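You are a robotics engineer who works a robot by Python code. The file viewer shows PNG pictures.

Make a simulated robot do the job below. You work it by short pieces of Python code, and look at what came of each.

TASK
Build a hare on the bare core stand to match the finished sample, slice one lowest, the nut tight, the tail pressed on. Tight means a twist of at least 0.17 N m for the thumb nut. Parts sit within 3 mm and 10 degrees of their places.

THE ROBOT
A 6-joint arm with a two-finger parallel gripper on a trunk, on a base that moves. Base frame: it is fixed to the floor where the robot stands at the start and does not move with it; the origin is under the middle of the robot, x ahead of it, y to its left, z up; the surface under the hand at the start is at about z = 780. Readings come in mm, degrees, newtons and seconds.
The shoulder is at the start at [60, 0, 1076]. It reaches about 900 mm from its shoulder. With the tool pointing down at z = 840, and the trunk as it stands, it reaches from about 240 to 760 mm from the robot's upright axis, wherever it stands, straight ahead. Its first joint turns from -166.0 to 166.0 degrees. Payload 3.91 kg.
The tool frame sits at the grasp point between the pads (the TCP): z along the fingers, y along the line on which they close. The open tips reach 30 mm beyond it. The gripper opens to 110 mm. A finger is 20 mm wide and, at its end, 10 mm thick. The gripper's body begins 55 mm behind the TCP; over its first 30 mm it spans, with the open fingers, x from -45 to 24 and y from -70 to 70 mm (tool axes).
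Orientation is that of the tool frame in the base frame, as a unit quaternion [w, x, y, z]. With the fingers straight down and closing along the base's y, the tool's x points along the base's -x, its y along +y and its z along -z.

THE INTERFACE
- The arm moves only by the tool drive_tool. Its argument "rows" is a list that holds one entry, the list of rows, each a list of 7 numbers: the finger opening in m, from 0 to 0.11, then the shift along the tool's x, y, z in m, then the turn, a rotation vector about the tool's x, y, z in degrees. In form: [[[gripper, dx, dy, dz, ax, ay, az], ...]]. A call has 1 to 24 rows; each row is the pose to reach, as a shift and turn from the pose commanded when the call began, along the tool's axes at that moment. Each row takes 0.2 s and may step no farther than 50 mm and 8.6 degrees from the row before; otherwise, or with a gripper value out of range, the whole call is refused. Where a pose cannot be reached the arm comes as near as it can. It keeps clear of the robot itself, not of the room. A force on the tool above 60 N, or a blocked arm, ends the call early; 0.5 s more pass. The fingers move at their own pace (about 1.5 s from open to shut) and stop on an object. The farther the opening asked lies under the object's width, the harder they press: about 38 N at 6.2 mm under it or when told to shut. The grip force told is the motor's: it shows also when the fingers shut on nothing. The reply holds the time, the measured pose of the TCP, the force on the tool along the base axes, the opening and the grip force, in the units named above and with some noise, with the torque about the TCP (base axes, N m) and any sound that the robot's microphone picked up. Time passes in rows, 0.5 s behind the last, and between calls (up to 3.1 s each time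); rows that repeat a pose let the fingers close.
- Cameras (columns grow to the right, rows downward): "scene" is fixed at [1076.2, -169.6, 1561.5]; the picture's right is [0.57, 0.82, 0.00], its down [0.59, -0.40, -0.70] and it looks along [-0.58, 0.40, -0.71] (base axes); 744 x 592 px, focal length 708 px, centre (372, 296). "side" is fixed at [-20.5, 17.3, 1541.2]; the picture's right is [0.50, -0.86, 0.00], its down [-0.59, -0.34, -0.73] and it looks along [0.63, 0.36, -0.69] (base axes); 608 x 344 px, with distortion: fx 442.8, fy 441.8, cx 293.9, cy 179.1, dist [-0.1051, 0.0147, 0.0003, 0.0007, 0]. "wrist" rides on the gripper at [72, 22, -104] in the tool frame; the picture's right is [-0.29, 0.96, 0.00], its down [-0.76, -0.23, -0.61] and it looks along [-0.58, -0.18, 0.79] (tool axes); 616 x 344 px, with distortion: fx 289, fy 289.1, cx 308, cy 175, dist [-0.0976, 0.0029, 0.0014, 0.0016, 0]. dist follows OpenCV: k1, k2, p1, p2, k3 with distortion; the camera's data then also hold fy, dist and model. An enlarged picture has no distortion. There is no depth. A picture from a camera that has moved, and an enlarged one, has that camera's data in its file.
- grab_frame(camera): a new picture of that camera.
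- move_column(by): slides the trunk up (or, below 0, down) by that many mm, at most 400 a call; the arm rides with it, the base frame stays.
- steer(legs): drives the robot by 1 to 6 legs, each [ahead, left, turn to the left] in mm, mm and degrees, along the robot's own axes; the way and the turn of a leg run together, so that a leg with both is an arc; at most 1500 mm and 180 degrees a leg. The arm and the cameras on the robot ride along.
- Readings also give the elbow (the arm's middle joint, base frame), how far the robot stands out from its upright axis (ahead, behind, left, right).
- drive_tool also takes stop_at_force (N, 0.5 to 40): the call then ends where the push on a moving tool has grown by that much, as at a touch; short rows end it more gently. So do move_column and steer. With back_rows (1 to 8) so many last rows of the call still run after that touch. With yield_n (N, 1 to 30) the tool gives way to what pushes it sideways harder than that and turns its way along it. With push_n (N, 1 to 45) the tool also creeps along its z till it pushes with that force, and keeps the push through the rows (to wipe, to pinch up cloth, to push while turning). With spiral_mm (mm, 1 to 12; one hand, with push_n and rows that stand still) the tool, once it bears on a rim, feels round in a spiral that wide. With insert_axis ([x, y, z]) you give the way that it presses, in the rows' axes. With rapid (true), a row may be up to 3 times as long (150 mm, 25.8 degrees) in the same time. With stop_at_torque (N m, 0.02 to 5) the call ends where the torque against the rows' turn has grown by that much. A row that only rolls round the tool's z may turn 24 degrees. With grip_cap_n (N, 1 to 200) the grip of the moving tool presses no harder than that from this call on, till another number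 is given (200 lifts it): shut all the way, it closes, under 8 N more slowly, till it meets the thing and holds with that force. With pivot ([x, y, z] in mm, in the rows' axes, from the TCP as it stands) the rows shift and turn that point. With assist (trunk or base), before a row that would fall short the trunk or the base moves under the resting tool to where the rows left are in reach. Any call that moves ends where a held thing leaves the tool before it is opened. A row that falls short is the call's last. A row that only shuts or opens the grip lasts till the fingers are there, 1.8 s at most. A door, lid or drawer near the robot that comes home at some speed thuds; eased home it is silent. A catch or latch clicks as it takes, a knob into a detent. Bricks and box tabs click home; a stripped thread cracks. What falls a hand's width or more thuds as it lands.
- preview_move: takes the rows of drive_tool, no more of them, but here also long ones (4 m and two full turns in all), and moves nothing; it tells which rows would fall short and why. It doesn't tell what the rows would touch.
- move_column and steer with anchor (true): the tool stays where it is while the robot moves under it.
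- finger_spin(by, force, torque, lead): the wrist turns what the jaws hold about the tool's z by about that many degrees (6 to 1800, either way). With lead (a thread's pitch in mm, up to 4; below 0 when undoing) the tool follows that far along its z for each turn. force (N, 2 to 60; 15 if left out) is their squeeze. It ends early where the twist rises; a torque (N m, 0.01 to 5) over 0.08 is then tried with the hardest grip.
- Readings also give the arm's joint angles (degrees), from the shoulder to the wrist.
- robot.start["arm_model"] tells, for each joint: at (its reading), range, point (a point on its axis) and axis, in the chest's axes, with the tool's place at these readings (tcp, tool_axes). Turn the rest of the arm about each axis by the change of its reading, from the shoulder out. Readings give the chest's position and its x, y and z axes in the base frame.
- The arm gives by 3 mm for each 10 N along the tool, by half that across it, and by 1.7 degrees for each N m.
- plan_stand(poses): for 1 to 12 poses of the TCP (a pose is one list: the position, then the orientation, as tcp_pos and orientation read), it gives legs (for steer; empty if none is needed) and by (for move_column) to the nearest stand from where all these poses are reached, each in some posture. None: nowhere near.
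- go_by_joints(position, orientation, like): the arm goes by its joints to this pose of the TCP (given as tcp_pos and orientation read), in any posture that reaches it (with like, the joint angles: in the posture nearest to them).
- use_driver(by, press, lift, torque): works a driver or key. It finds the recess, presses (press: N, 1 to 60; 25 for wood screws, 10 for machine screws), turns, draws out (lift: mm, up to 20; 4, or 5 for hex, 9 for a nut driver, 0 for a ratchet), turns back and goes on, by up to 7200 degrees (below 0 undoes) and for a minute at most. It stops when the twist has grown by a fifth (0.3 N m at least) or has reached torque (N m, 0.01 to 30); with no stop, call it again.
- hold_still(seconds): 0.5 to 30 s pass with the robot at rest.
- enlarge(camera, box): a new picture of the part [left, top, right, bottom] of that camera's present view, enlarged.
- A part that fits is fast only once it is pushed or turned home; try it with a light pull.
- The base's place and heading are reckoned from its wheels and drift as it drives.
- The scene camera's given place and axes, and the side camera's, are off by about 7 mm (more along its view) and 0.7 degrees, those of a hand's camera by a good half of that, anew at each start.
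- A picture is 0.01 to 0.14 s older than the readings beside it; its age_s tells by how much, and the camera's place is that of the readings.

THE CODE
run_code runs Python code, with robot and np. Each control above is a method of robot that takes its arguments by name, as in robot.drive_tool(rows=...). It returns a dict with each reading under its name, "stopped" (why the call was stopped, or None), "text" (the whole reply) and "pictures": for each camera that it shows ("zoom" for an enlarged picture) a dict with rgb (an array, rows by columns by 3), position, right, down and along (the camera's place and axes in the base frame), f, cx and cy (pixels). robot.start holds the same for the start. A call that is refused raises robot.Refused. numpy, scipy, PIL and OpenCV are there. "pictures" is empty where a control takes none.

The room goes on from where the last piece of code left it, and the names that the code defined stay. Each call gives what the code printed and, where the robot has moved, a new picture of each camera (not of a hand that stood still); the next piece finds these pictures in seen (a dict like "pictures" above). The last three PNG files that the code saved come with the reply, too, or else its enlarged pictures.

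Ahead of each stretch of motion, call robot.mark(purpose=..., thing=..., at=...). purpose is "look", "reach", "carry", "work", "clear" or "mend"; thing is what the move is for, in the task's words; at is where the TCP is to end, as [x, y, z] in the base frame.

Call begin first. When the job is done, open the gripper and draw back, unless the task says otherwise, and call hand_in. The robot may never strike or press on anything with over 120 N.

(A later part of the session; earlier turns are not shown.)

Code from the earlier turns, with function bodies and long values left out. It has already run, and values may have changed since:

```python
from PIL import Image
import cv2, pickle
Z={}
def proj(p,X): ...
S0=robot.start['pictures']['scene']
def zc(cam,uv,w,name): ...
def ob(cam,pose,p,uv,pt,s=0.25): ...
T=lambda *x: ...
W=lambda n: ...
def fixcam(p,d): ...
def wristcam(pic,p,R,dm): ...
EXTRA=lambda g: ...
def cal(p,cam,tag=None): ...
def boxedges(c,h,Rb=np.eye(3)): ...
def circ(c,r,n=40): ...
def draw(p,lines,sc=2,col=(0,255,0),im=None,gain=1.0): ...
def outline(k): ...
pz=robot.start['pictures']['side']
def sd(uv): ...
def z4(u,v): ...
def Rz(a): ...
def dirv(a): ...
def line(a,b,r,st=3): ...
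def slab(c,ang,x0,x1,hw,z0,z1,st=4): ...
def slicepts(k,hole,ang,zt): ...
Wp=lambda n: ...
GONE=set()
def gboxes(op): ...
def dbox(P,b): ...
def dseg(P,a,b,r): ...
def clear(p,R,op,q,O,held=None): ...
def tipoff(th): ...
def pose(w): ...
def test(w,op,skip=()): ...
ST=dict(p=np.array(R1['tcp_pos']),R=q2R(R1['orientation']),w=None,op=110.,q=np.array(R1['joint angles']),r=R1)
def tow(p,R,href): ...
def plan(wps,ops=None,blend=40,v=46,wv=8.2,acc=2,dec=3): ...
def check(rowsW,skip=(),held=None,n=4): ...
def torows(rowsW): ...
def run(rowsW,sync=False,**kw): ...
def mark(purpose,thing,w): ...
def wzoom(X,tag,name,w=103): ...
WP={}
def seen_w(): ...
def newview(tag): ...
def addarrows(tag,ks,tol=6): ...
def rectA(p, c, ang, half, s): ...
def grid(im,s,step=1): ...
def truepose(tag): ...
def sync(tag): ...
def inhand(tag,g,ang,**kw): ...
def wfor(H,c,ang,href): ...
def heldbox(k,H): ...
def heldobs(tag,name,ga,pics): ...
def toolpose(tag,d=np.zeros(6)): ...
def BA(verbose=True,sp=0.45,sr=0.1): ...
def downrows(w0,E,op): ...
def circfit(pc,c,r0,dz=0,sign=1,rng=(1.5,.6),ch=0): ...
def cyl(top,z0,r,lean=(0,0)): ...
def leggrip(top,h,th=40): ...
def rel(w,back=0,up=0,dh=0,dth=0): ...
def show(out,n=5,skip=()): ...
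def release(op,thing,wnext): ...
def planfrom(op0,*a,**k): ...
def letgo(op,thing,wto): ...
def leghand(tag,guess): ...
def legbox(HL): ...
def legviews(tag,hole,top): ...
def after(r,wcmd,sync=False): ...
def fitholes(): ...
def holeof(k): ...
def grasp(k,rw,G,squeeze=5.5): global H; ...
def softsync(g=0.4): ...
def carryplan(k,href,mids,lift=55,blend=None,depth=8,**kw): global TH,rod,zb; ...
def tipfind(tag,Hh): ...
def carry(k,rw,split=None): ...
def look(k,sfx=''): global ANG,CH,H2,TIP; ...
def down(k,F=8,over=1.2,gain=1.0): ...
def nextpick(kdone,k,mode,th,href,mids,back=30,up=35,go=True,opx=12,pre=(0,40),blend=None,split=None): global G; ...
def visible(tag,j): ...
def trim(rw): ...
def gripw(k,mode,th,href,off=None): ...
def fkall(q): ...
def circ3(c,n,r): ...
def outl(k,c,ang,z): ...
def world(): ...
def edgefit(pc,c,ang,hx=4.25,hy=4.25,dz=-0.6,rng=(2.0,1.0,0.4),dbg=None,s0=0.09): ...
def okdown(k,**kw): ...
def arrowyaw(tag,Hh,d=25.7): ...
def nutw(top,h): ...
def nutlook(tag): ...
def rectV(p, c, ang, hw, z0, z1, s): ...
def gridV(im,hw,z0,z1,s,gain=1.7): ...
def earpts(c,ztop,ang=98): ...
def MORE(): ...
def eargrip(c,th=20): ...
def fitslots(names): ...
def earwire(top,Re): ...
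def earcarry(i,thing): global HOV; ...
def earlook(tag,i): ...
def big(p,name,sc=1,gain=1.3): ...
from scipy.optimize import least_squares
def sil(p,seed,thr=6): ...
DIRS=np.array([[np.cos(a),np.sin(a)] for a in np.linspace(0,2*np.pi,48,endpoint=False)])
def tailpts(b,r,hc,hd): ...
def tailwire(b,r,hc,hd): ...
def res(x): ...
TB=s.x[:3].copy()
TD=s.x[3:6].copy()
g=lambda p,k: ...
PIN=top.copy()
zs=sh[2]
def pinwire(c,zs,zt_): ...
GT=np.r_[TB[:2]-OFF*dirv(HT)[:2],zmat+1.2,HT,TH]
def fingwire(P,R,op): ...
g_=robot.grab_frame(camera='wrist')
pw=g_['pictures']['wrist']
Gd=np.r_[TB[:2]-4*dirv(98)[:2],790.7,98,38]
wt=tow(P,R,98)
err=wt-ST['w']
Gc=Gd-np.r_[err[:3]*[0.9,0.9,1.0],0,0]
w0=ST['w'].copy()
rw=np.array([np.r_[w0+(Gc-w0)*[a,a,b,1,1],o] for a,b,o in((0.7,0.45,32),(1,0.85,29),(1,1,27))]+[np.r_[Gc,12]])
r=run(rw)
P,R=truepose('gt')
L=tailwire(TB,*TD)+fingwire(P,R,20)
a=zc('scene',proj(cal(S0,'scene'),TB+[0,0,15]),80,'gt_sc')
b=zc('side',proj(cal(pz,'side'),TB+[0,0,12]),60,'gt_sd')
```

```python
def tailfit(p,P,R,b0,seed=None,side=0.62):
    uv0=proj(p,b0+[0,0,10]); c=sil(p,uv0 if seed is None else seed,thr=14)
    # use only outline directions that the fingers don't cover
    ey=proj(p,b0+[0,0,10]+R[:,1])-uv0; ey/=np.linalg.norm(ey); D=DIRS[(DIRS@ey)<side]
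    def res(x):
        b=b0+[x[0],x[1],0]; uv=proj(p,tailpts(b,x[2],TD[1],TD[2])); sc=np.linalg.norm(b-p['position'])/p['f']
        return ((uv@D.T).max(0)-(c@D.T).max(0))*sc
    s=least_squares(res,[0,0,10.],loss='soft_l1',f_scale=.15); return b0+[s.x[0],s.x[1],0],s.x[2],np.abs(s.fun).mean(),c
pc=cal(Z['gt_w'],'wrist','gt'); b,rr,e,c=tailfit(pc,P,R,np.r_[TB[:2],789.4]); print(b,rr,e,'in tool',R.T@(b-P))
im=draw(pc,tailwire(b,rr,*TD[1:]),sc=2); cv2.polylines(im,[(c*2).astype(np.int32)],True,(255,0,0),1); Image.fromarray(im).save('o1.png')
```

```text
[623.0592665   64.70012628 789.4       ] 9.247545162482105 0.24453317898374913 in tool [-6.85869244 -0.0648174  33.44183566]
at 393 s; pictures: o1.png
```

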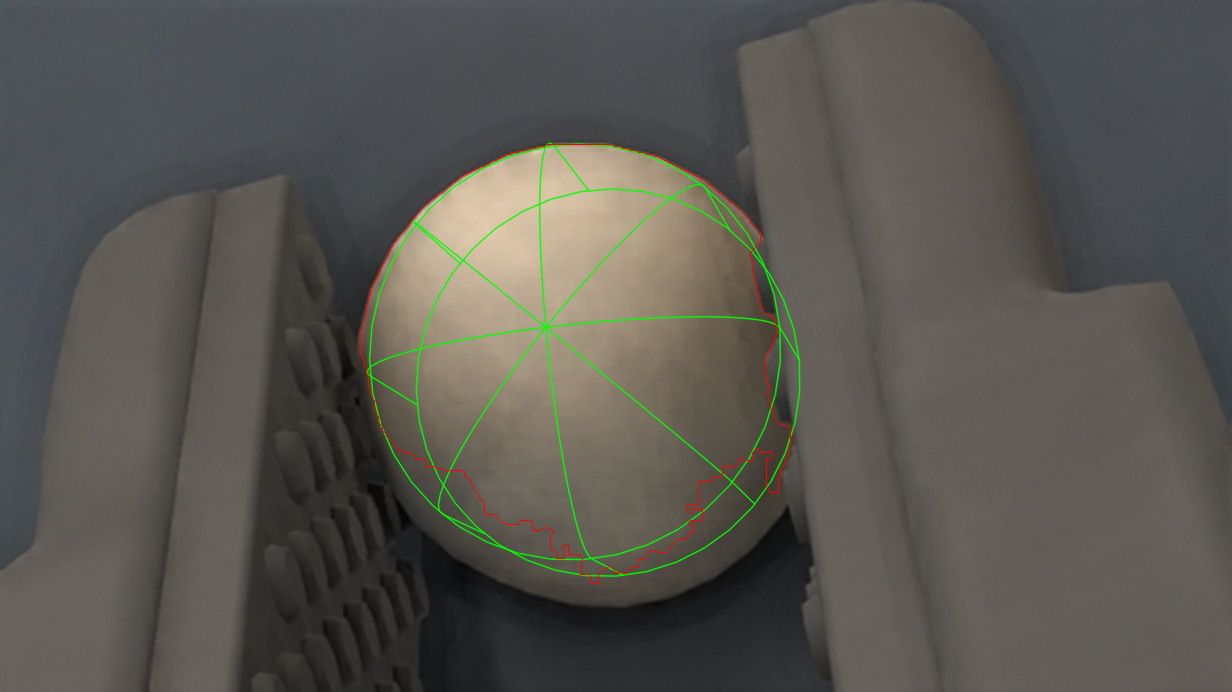

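```python
def edgepts(p,c0,r0,angs,hw=14):
    g=cv2.GaussianBlur(p['rgb'][...,0].astype(np.float32),(0,0),1.0); out=[]
    from scipy.ndimage import map_coordinates
    for a in np.radians(angs):
        t=np.arange(r0-hw,r0+hw,0.25); v=map_coordinates(g,[c0[1]+t*np.sin(a),c0[0]+t*np.cos(a)],order=1); k=np.argmin(np.gradient(np.log(v+8))); out.append(c0+t[k]*np.array([np.cos(a),np.sin(a)]))
    return np.array(out)
def tailfit2(p,b0,E):
    def res(x):
        b=b0+[x[0],x[1],0]; uv=proj(p,tailpts(b,x[2],TD[1],TD[2])); H=cv2.convexHull(uv.astype(np.float32)*1.0); sc=np.linalg.norm(b-p['position'])/p['f']
        D=np.array([[np.cos(a),np.sin(a)] for a in np.linspace(0,2*np.pi,240,endpoint=False)]); h=(uv@D.T).max(0)
        return (E@D.T-h).max(1)*sc
    s=least_squares(res,[0,0,10.],loss='soft_l1',f_scale=.15); return b0+[s.x[0],s.x[1],0],s.x[2],np.abs(s.fun).mean()
E=edgepts(pc,np.array([296.,187.]),115,np.r_[45:135:6,180:318:6],8)
b,rr,e=tailfit2(pc,np.r_[TB[:2],789.4],E); print(b,rr,e,'in tool',R.T@(b-P))
im=draw(pc,tailwire(b,rr,*TD[1:]),sc=2)
for q_ in E: cv2.circle(im,tuple((q_*2+.5).astype(int)),2,(255,0,0),-1)
Image.fromarray(im).save('o1.png')
GONE.add('tail'); cT=R.T@(b-P); HTL=dict(c=cT,R=R.T@Rz(98.16)); print(HTL['c'])
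HOV=wfor(HTL,PIN+[0,0,4.5],98,98); print(HOV); test(HOV,20); test(HOV-[0,0,14.7,0,0],20); test(HOV-[0,0,14.7,0,0],28)
```

```text
[623.14306351  63.89100237 789.4       ] 10.002815205719562 0.0408753157260889 in tool [-7.49596578 -0.09665269 32.93728375]
[-7.49596578 -0.09665269 32.93728375]
[491.29004808 280.05082397 837.96222077  97.99566801  38.36916511]
[491. 280. 838.  98.  38.] [ 26.  60.   0. 102.  42.  51.  20.] s4/f2:7.5 pin/f2:8.6 s5/f2:11.6 s3/f2:11.8 s2/f2:20.4
[491. 280. 823.  98.  38.] [ 26.  62.   0. 101.  43.  50.  19.] s3/f2:2.9 pin/f2:4.8 s4/f2:9.1 s2/f1:9.3 stand/f2:16.2
[491. 280. 823.  98.  38.] [ 26.  62.   0. 101.  43.  50.  19.] s3/f2:5.1 pin/f2:8.8 s2/f2:10.2 s4/f2:10.4 stand/f2:16.1
at 393 s; pictures: o1.png
```

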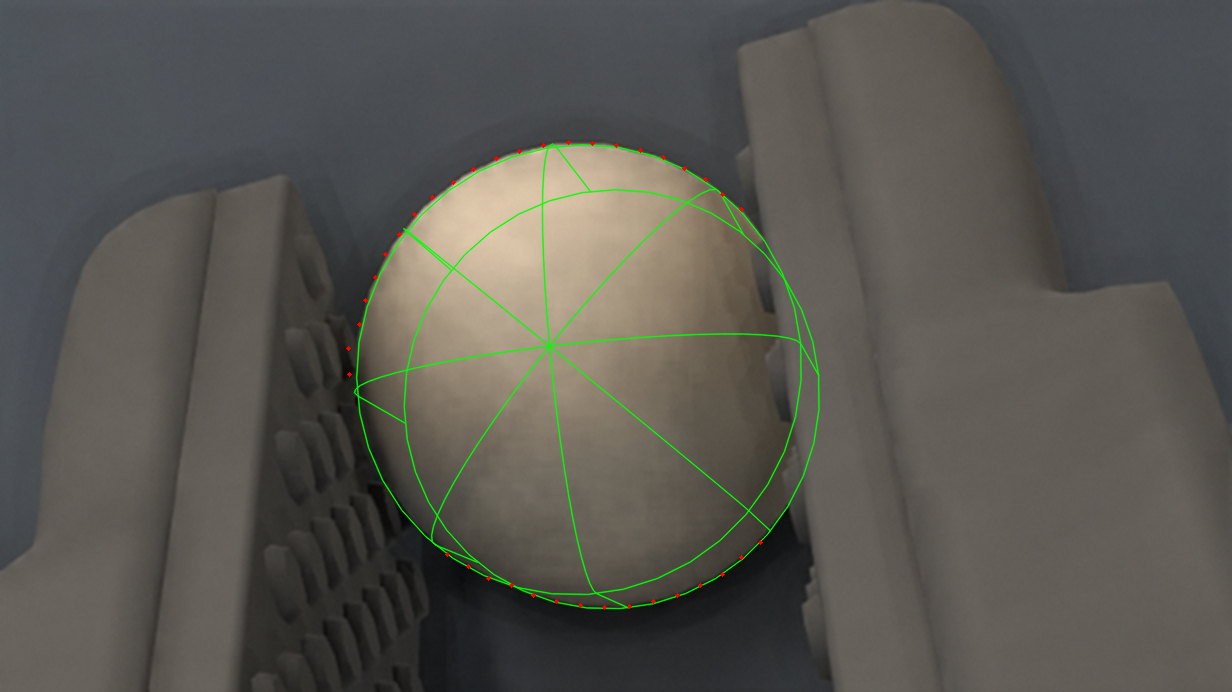

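```python
softsync(0.5); w0=ST['w'].copy()
wps=[rel(w0,0,45),rel(HOV,40,32),rel(HOV,0,14)]
rw=plan(wps,blend=[35,45],dec=2.5,v=44); rw=np.r_[rw,[np.r_[rel(HOV,0,u),ST['op']] for u in (6,1.5,0)]]
rc=rw.copy(); rc[:,5]=20; o=ST['op']; ST['op']=20
check(rc,held=(HTL['c']+HTL['R']@[0,0,9],np.array([8.5,8.5,9]),HTL['R']),n=8,skip=(('held','mat'),('f1','mat'),('f2','mat'))); ST['op']=o
print(rw.round(0))
```

```text
12 rows; q end [ 26.  60.   0. 102.  42.  51.  20.] max dq/row 12.0 min|J6| 51.0 pin/held:2.7 s3/held:3.8 s4/f2:7.5 s5/f2:11.4 s2/held:11.5 s6/f2:18.0 s1/held:23.8 s7/f2:26.7
[[624.  59. 808.  98.  38.  12.]
 [616.  71. 836.  98.  38.  12.]
 [592. 104. 845.  98.  38.  12.]
 [569. 138. 851.  98.  38.  12.]
 [545. 172. 857.  98.  38.  12.]
 [521. 206. 864.  98.  38.  12.]
 [500. 242. 866.  98.  38.  12.]
 [493. 267. 858.  98.  38.  12.]
 [491. 280. 852.  98.  38.  12.]
 [491. 280. 844.  98.  38.  12.]
 [491. 280. 839.  98.  38.  12.]
 [491. 280. 838.  98.  38.  12.]]
at 393 s; pictures: none, as the robot has not moved
```

```python
def taillook(tag):
    newview(tag); P,R=truepose(tag); b=P+R@HTL['c']; print('tail bottom',b.round(2),'pin',PIN.round(2),'diff',(b-PIN).round(2))
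    a=zc('scene',proj(cal(S0,'scene'),PIN+[0,0,5]),70,tag+'_sc'); s=zc('side',proj(cal(pz,'side'),PIN+[0,0,5]),60,tag+'_sd'); c=wzoom(b+[0,0,10],tag,tag+'_w',110)
    L=tailwire(b,10,*TD[1:])+fingwire(P,R,20); pw=pinwire(PIN,zs,PIN[2])
    for i,(p,sc,gn) in enumerate(((cal(a,'scene'),2,1.7),(cal(s,'side'),2,1.25),(cal(c,'wrist',tag),2,1.0))):
        Z[tag+str(i)]=p; im=draw(p,L,sc=sc,gain=gn); Image.fromarray(draw(p,pw,sc=sc,im=im,col=(0,255,255))).save(f'o{i+1}.png')
    return b
mark('carry','tail',HOV); r=run(rw); b=taillook('hp')
```

```text
t 395.2 tip [491.8 281.8 837.3  98.3  38.4] err [ 0.6  1.7 -0.6] [0.04 0.05 0.26] F [-0.3, -0.3, -0.3] M [-0.02, 0.03, 0.01] op 18.8 38.5 chest [112.5, 309.2, 1145.8] 
hp cam in tool [  74.    20.9 -104.2] rot diff [-0.11  0.04  0.12]
tail bottom [490.82 285.83 836.53] pin [490.67 283.79 832.71] diff [0.15 2.04 3.82]
at 395 s; pictures: scene, wrist, side, o1.png, o2.png, o3.png
```

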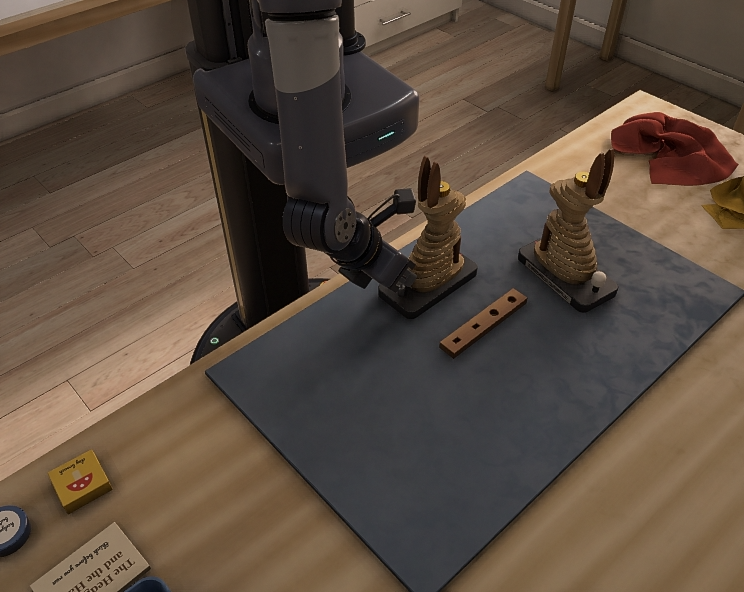

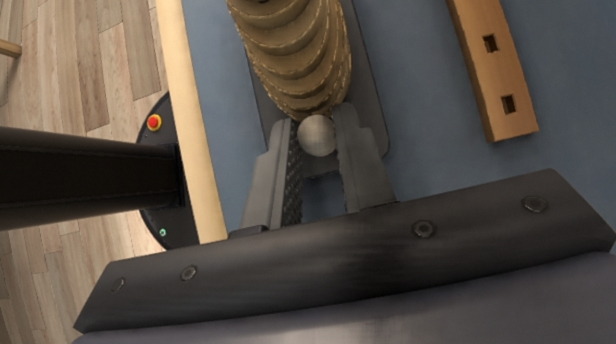

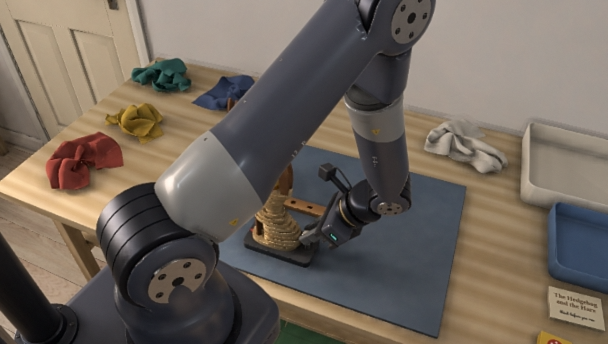

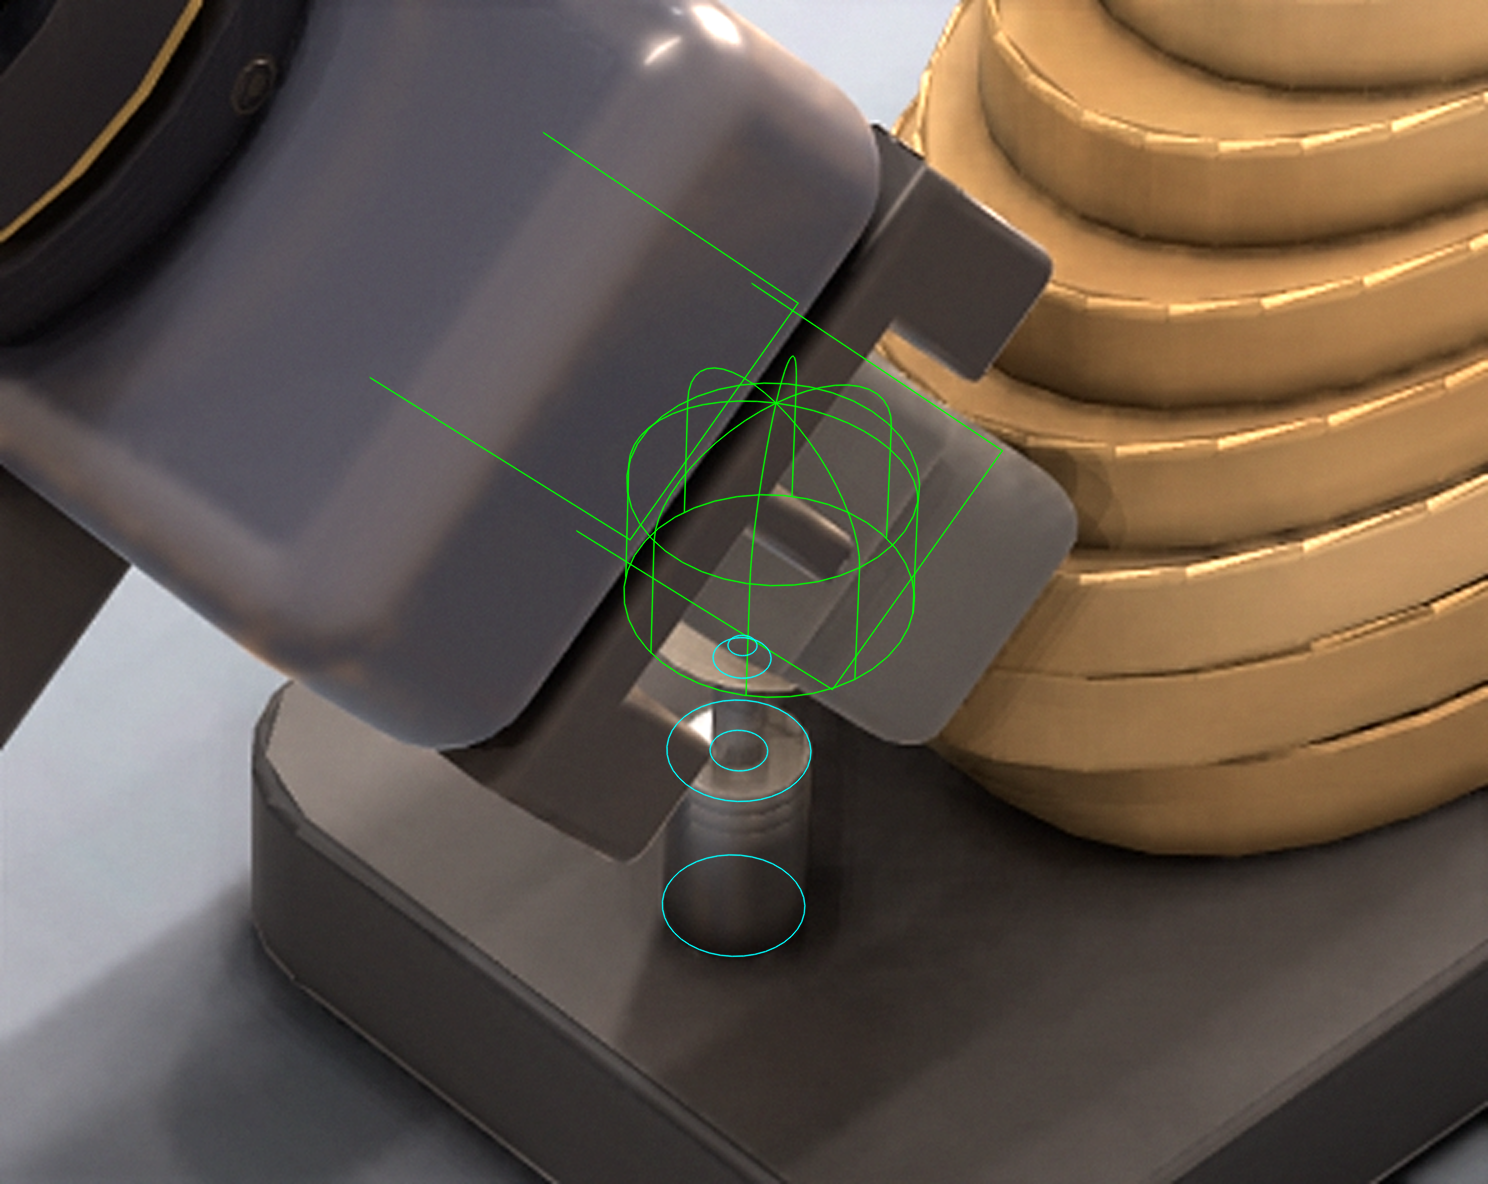

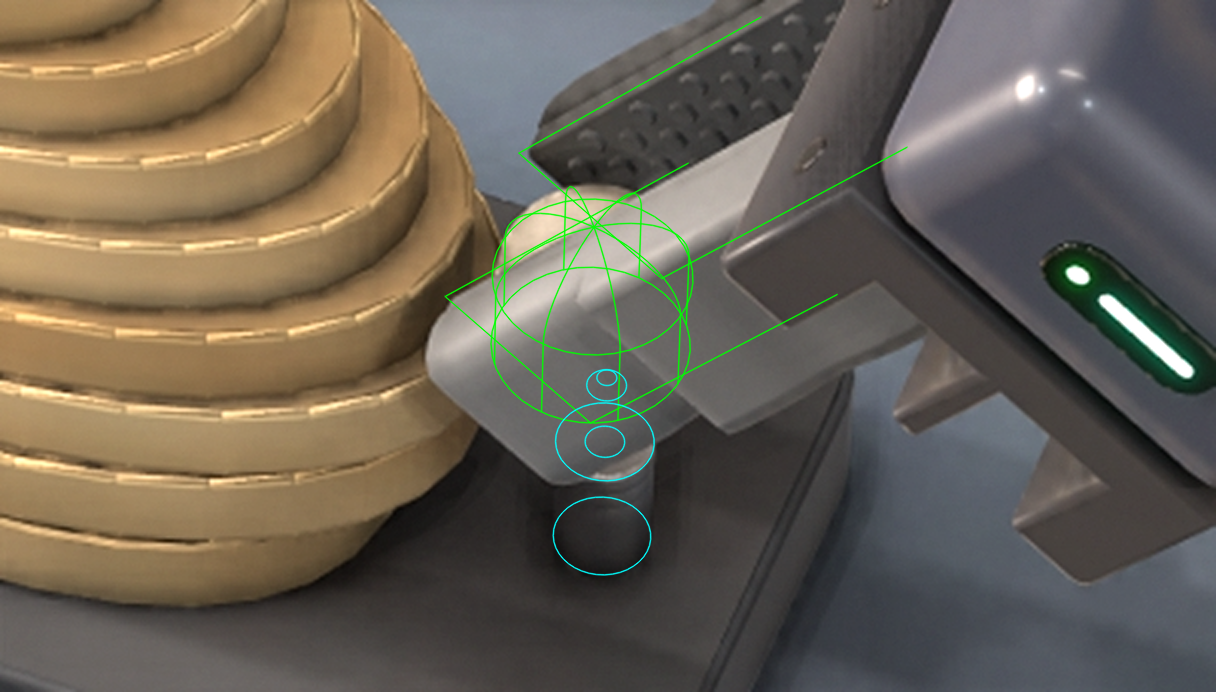

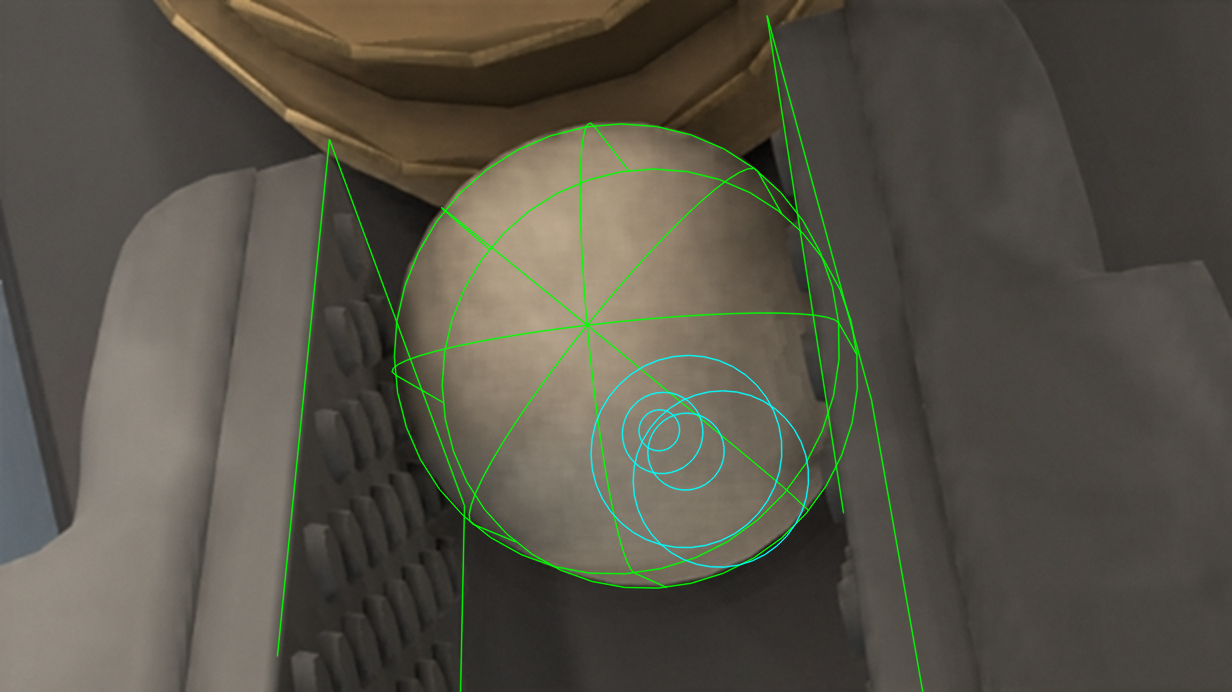

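```python
w0=ST['w'].copy(); mark('work','tail',HOV-[0,0,14.7,0,0])
rw=np.array([np.r_[w0+[-0.1*a,-1.8*a,-d,0,0],ST['op']] for a,d in ((0.8,0.8),(1,2),(1,3.4),(1,4.8),(1,6.5),(1,8.5),(1,10.5),(1,12.5),(1,14.3))])
r=run(rw,stop_at_force=7); print(r['stopped']); b=taillook('p1')
```

```text
t 397.3 tip [491.1 279.1 823.9  98.3  38.4] err [-0.   0.9  0.2] [0.04 0.05 0.26] F [-2.2, 1.6, 1.8] M [0.01, 0.04, 0.01] op 18.8 38.2 chest [112.3, 309.5, 1145.8]  heard: snap
None
p1 cam in tool [  74.2   22.5 -103.6] rot diff [-0.13  0.11  0.09]
tail bottom [490.4  283.3  823.08] pin [490.67 283.79 832.71] diff [-0.27 -0.49 -9.64]
at 397 s; pictures: scene, wrist, side, o1.png, o2.png, o3.png
```

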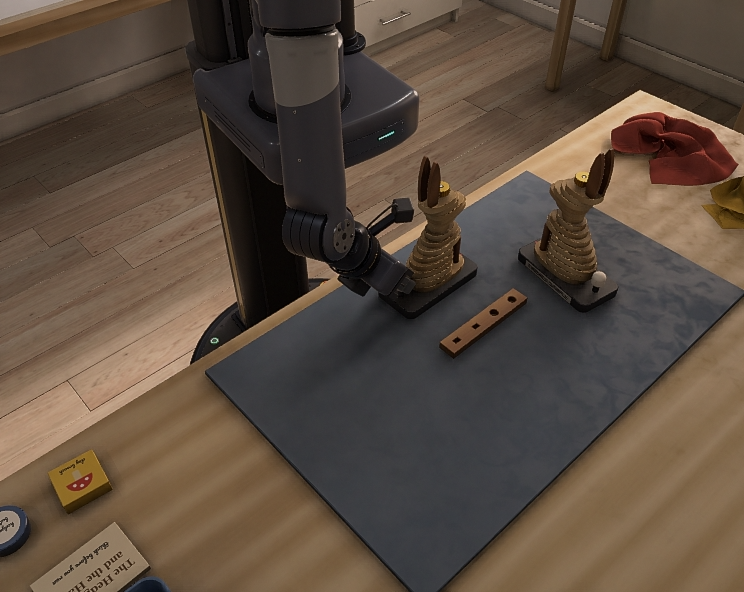

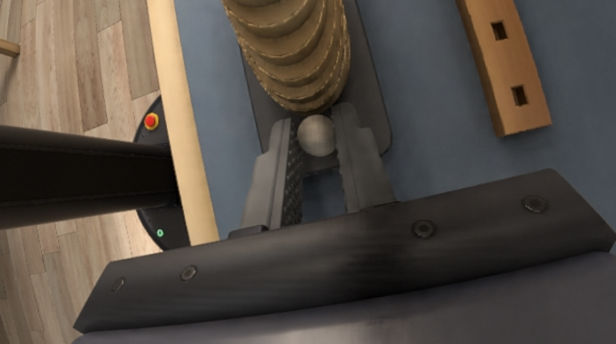

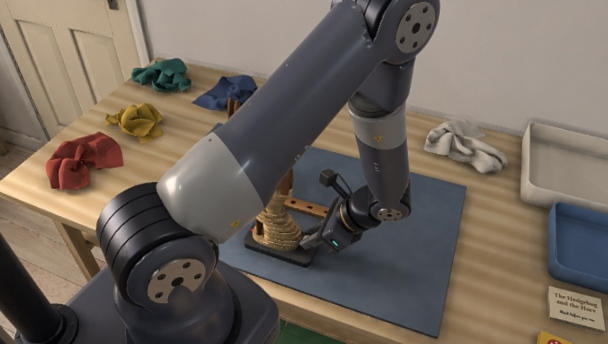

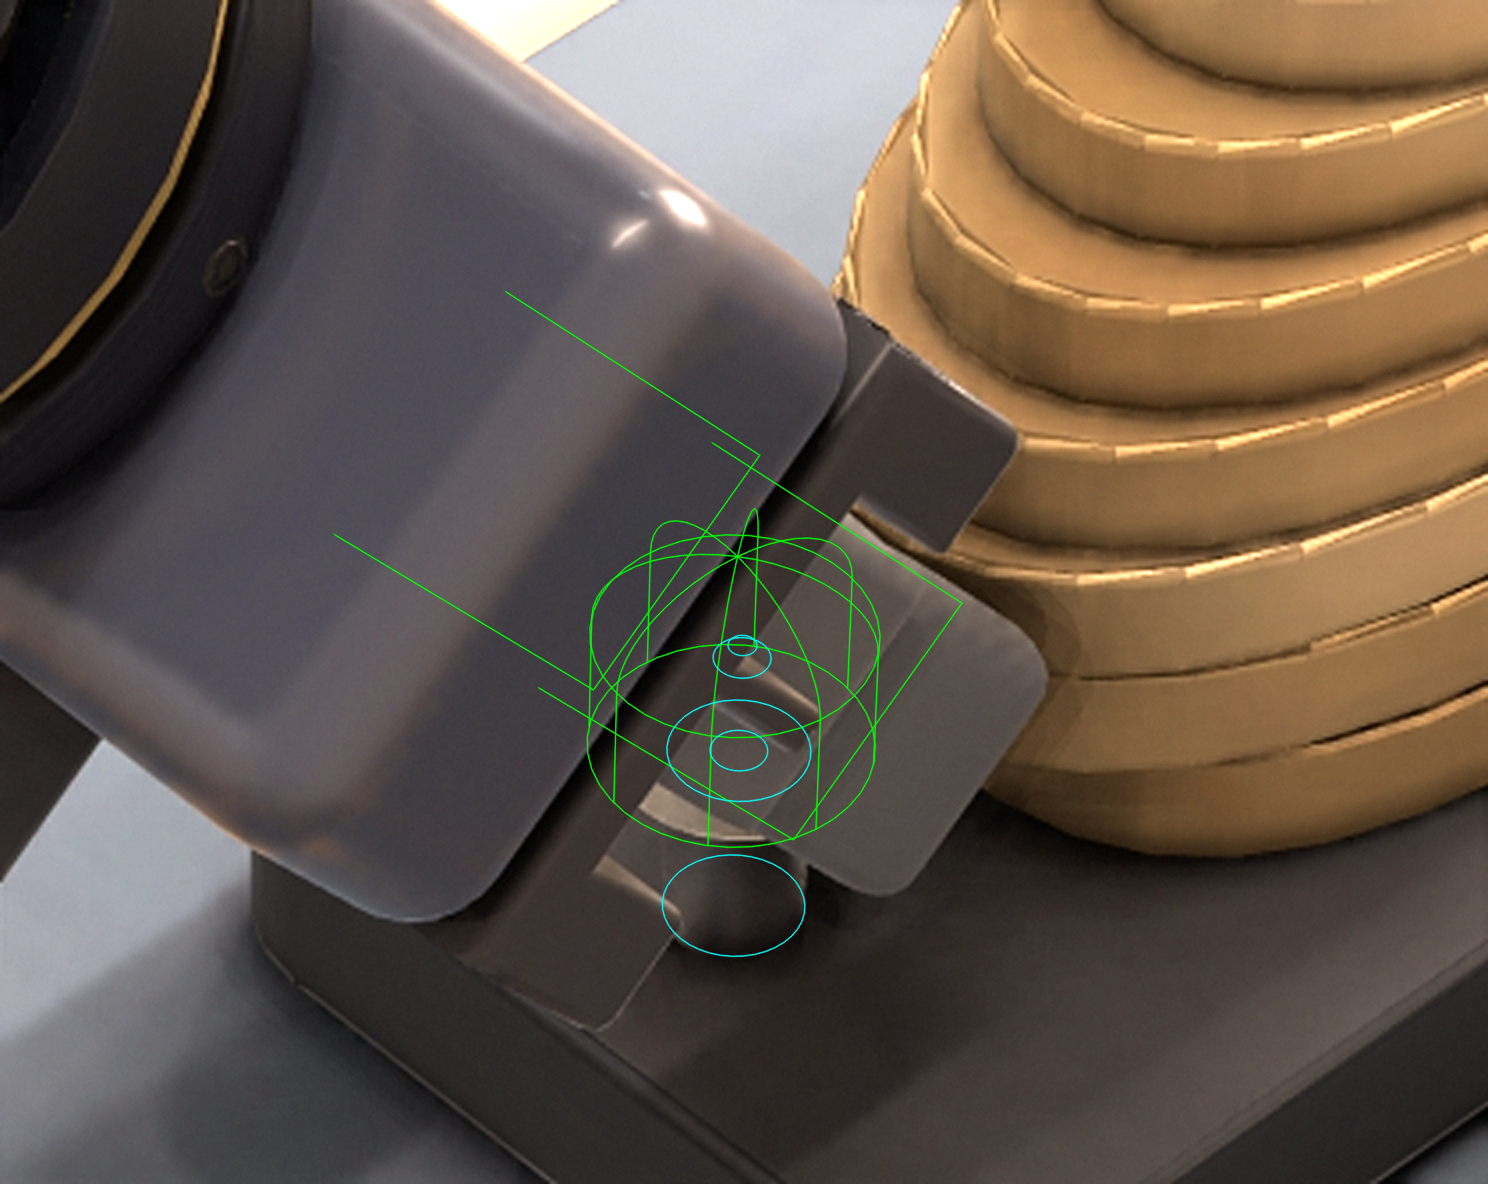

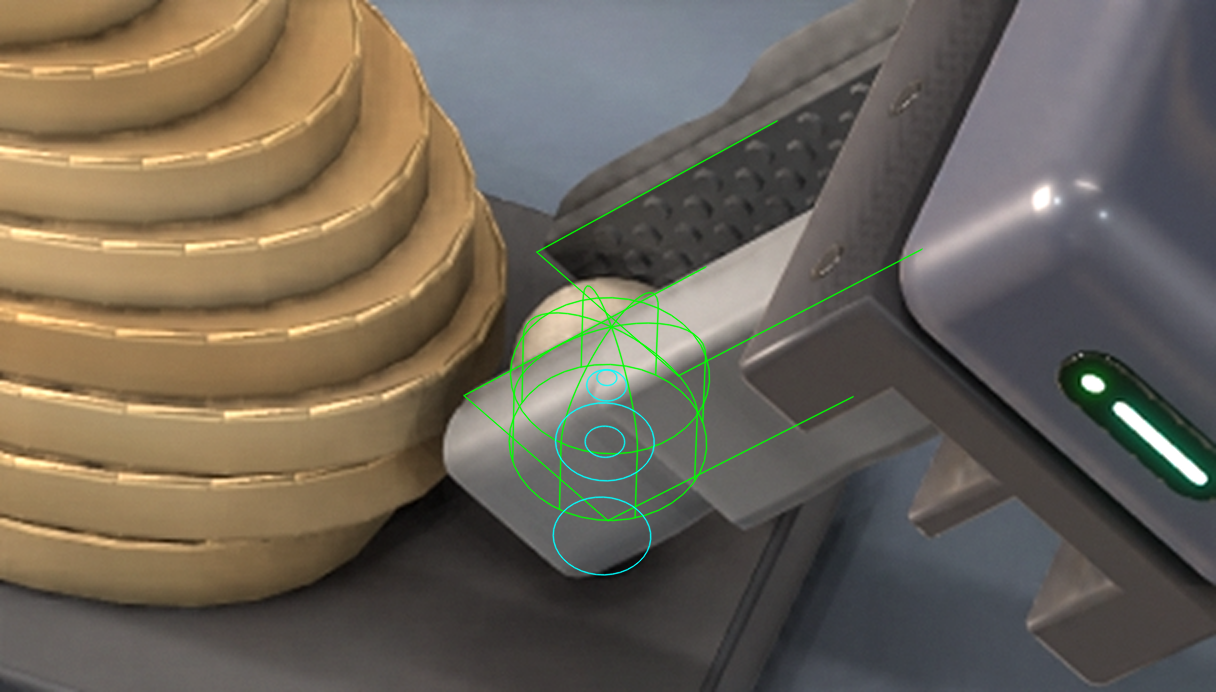

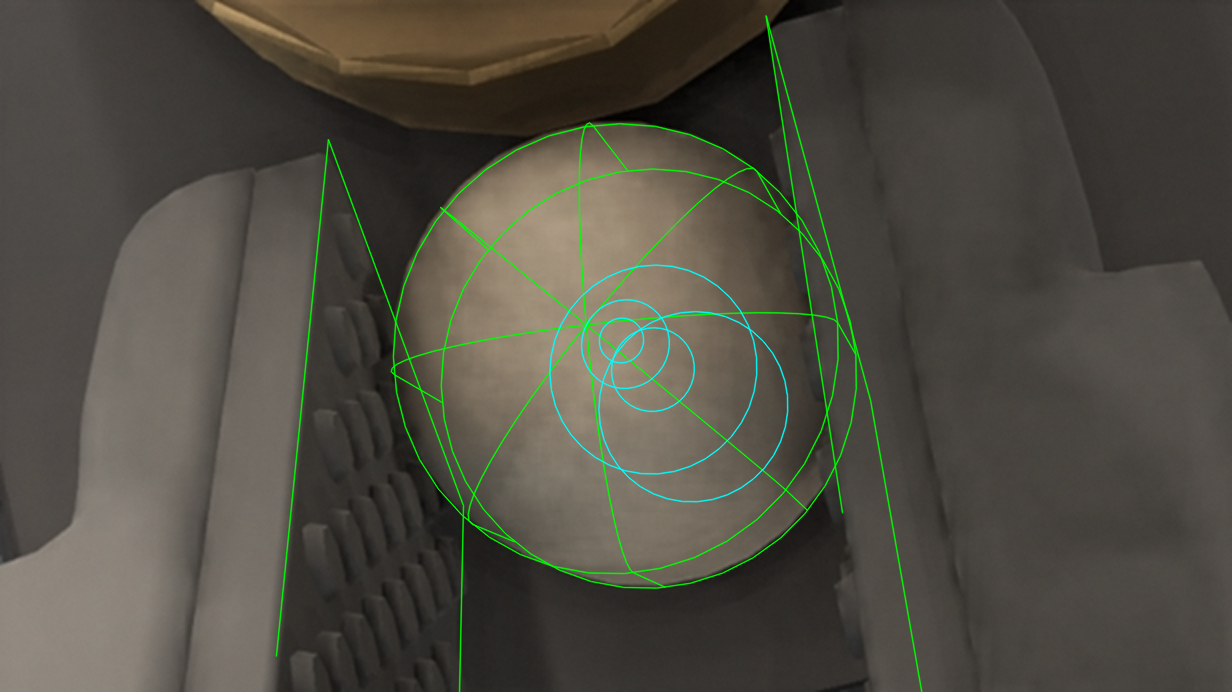

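```python
w1=ST['w'].copy()
rw=np.array([np.r_[w1+[-0.2,0.2,-d,0,0],ST['op']] for d in (1.2,2.4,3.4,3.4,3.4)])
r=run(rw,stop_at_force=15); print(r['stopped']); print(r['text']); b=taillook('p2')
```

```text
t 398.5 tip [491.1 279.2 823.8  98.4  38.7] err [0.2 0.7 3.4] [0.29 0.12 0.37] F [-1.8, 1.8, 11.3] M [0.16, 0.05, 0.01] op 18.8 38.8 chest [112.1, 309.3, 1146.0]  mean force: [-2.13, 1.37, 11.41]
None
time_s: 398.5
tcp_pos: [492.5, 268.2, 853.6]
orientation: [-0.251, 0.617, 0.714, 0.216]
ft_force: [-1.8, 1.8, 11.3]
mean force: [-2.13, 1.37, 11.41]
moment: [0.16, 0.05, 0.01]
opening: 18.8
finger_force: 38.8
joint angles: [26.4, 62.0, 0.0, 101.0, 42.3, 50.1, 18.4]
elbow: [450.0, 172.3, 1344.2]
joints allow a turn about the tool's z of: [150.0, -190.0]
trunk travel left (down, up): [-586.0, 4.0]
robot x, y, heading: [109.9, 307.4, 0.1]
stands out: [453.0, 296.0, 296.0, 296.0]
chest position: [112.1, 309.3, 1146.0]
chest axes: [[1.0, 0.0008, -0.0002], [-0.0008, 1.0, -0.0001], [0.0002, 0.0001, 1.0]]
p2 cam in tool [  75.    21.8 -103.7] rot diff [-0.19  0.12  0.16]
tail bottom [490.19 283.53 823.08] pin [490.67 283.79 832.71] diff [-0.47 -0.26 -9.63]
at 399 s; pictures: scene, wrist, side, o1.png, o2.png, o3.png
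```

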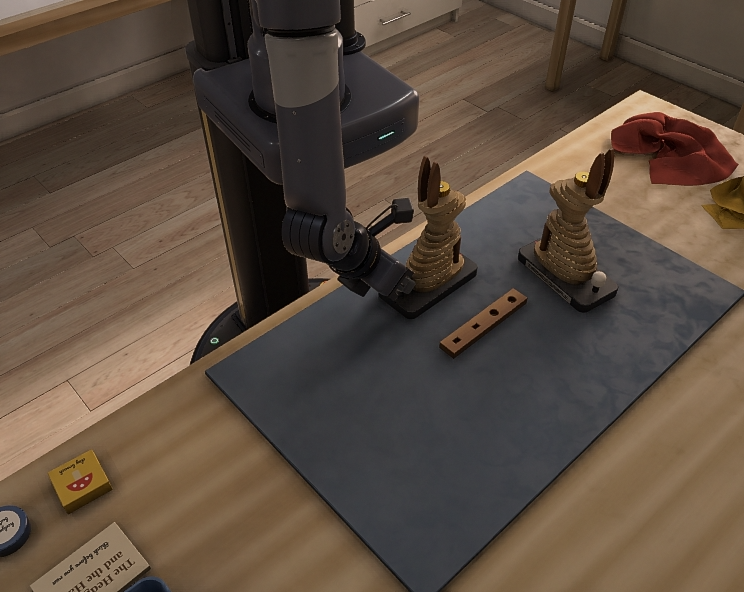

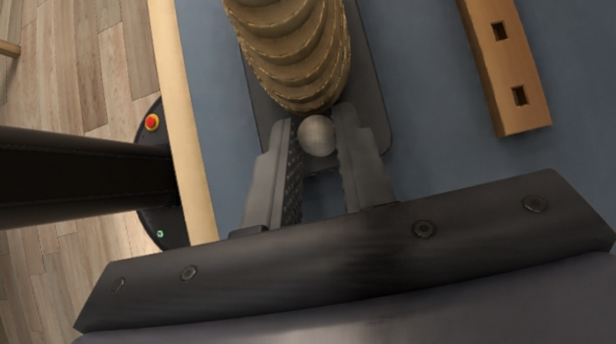

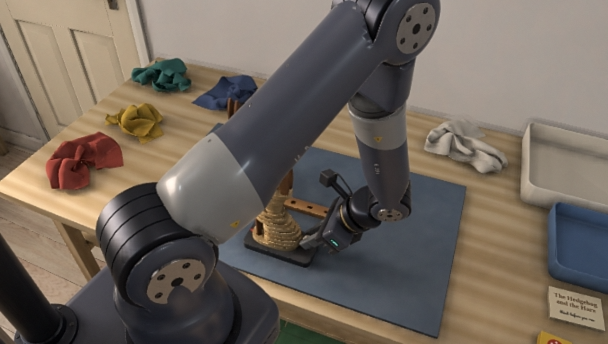

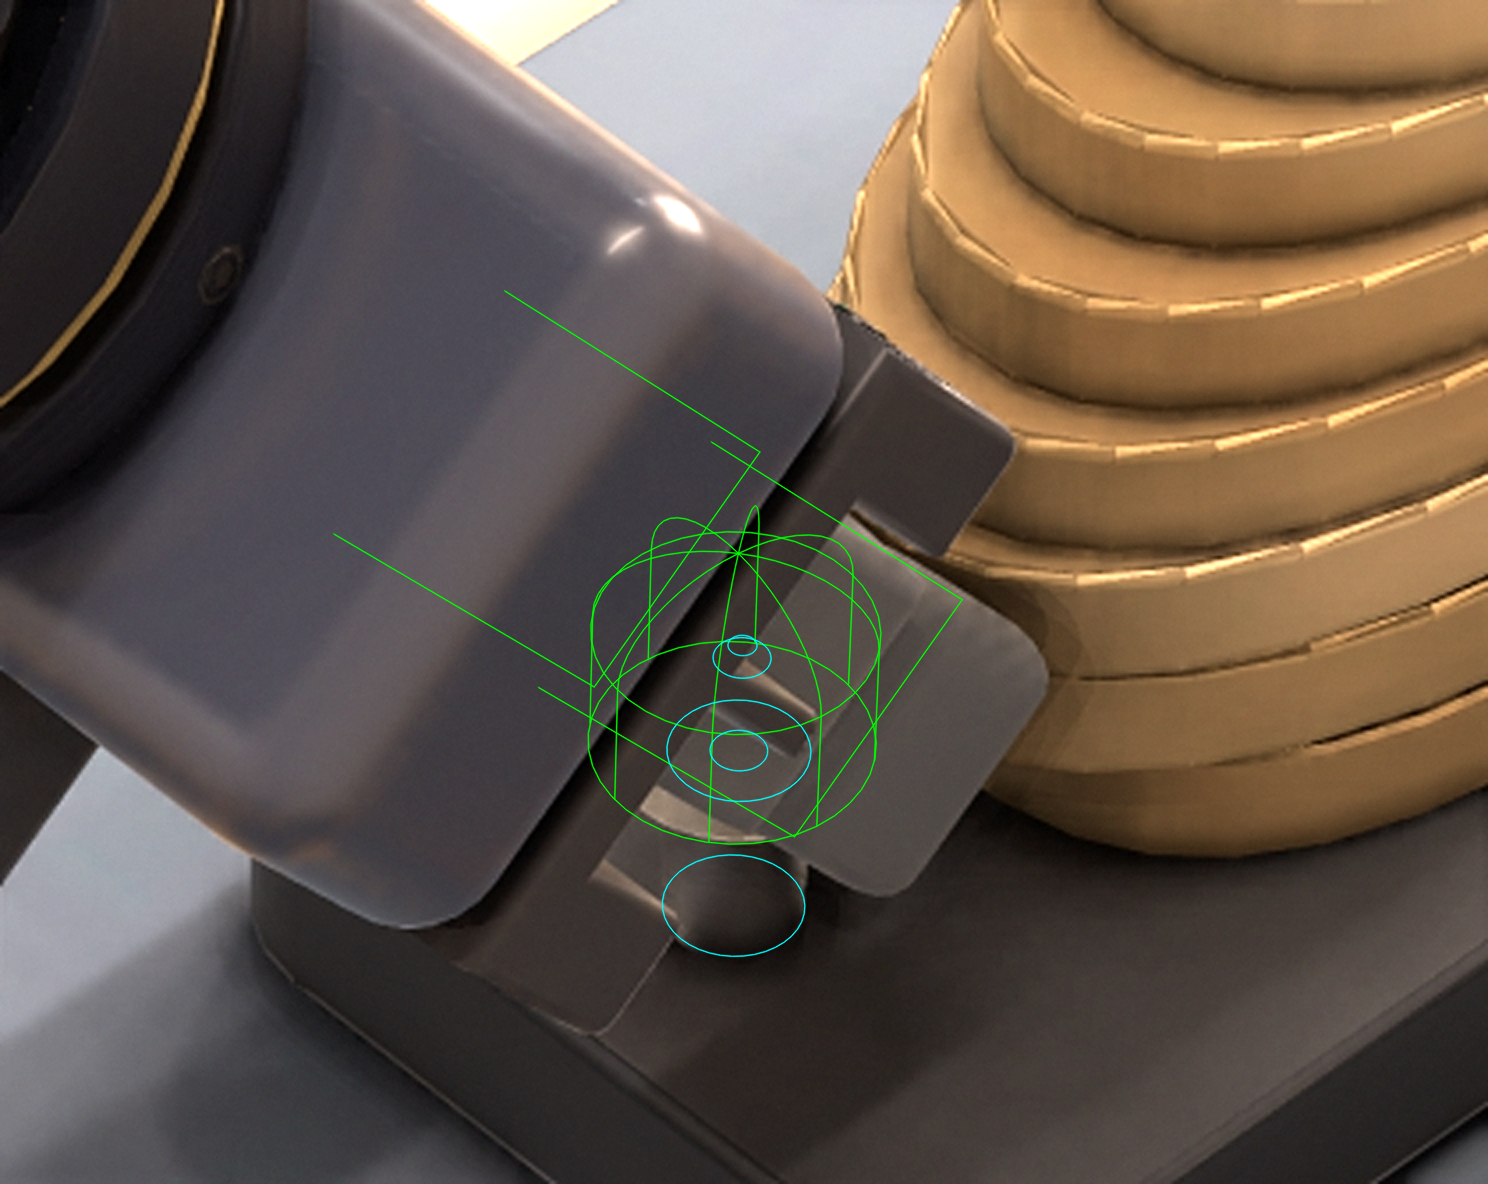

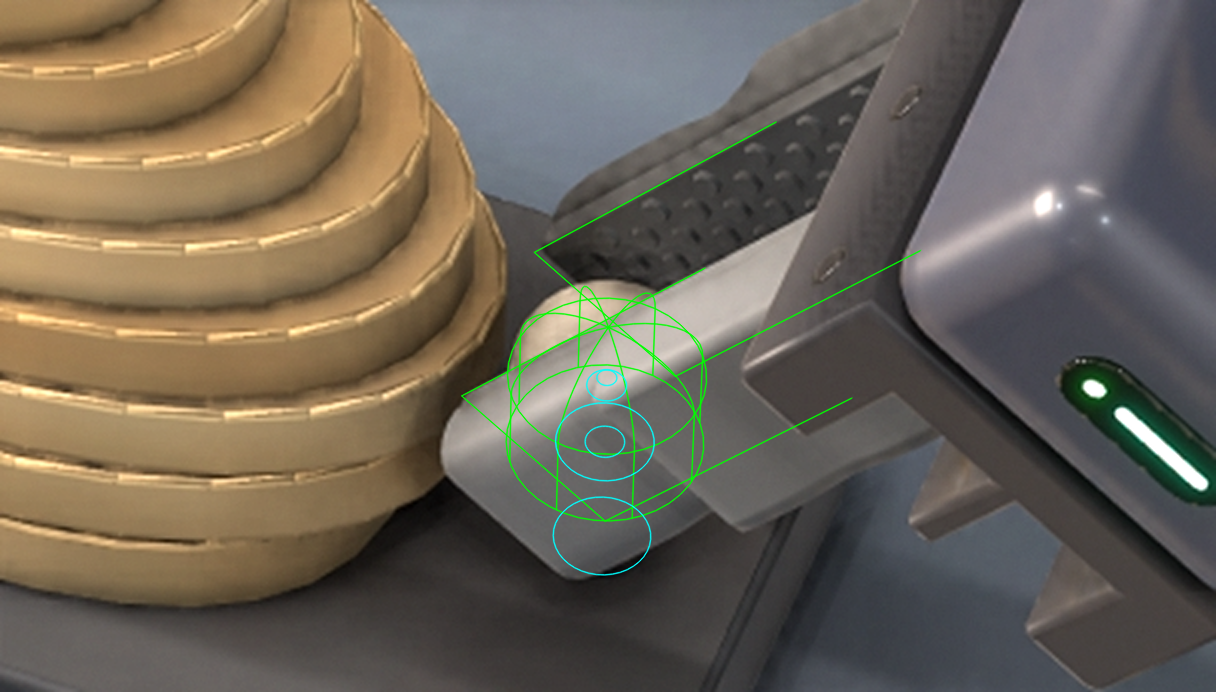

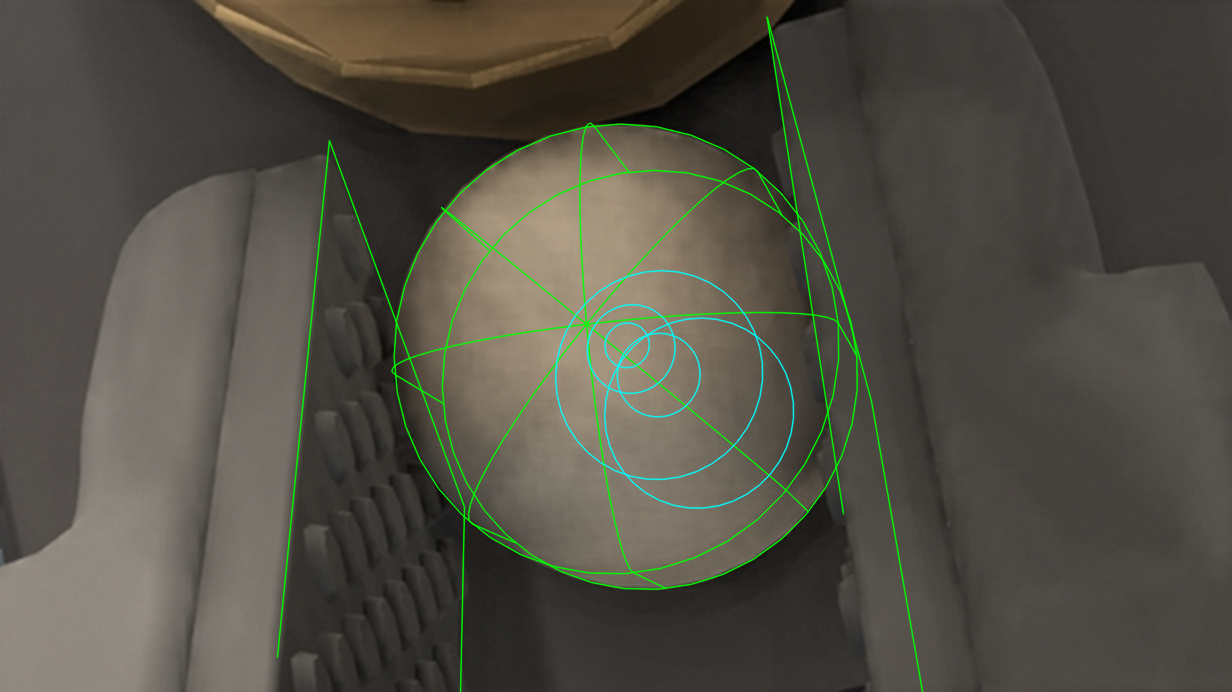

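```python
rw=np.array([np.r_[w1+[-0.4,0.3,u,0,0],ST['op']] for u in (-1,0.8,1.7,1.7,1.7)])
r=run(rw); b=taillook('p3')
```

```text
t 399.6 tip [491.2 279.3 823.9  98.2  38.3] err [ 0.4  0.8 -1.4] [-0.1  -0.11  0.21] F [-2.7, -0.8, -3.1] M [-0.02, 0.02, 0.03] op 18.8 38.4 chest [112.6, 309.1, 1145.9]  mean force: [-2.98, -0.47, -2.41]
p3 cam in tool [  74.5   22.7 -103.7] rot diff [0.07 0.22 0.07]
tail bottom [490.4  283.55 823.15] pin [490.67 283.79 832.71] diff [-0.27 -0.24 -9.57]
at 400 s; pictures: scene, wrist, side, o1.png, o2.png, o3.png
```

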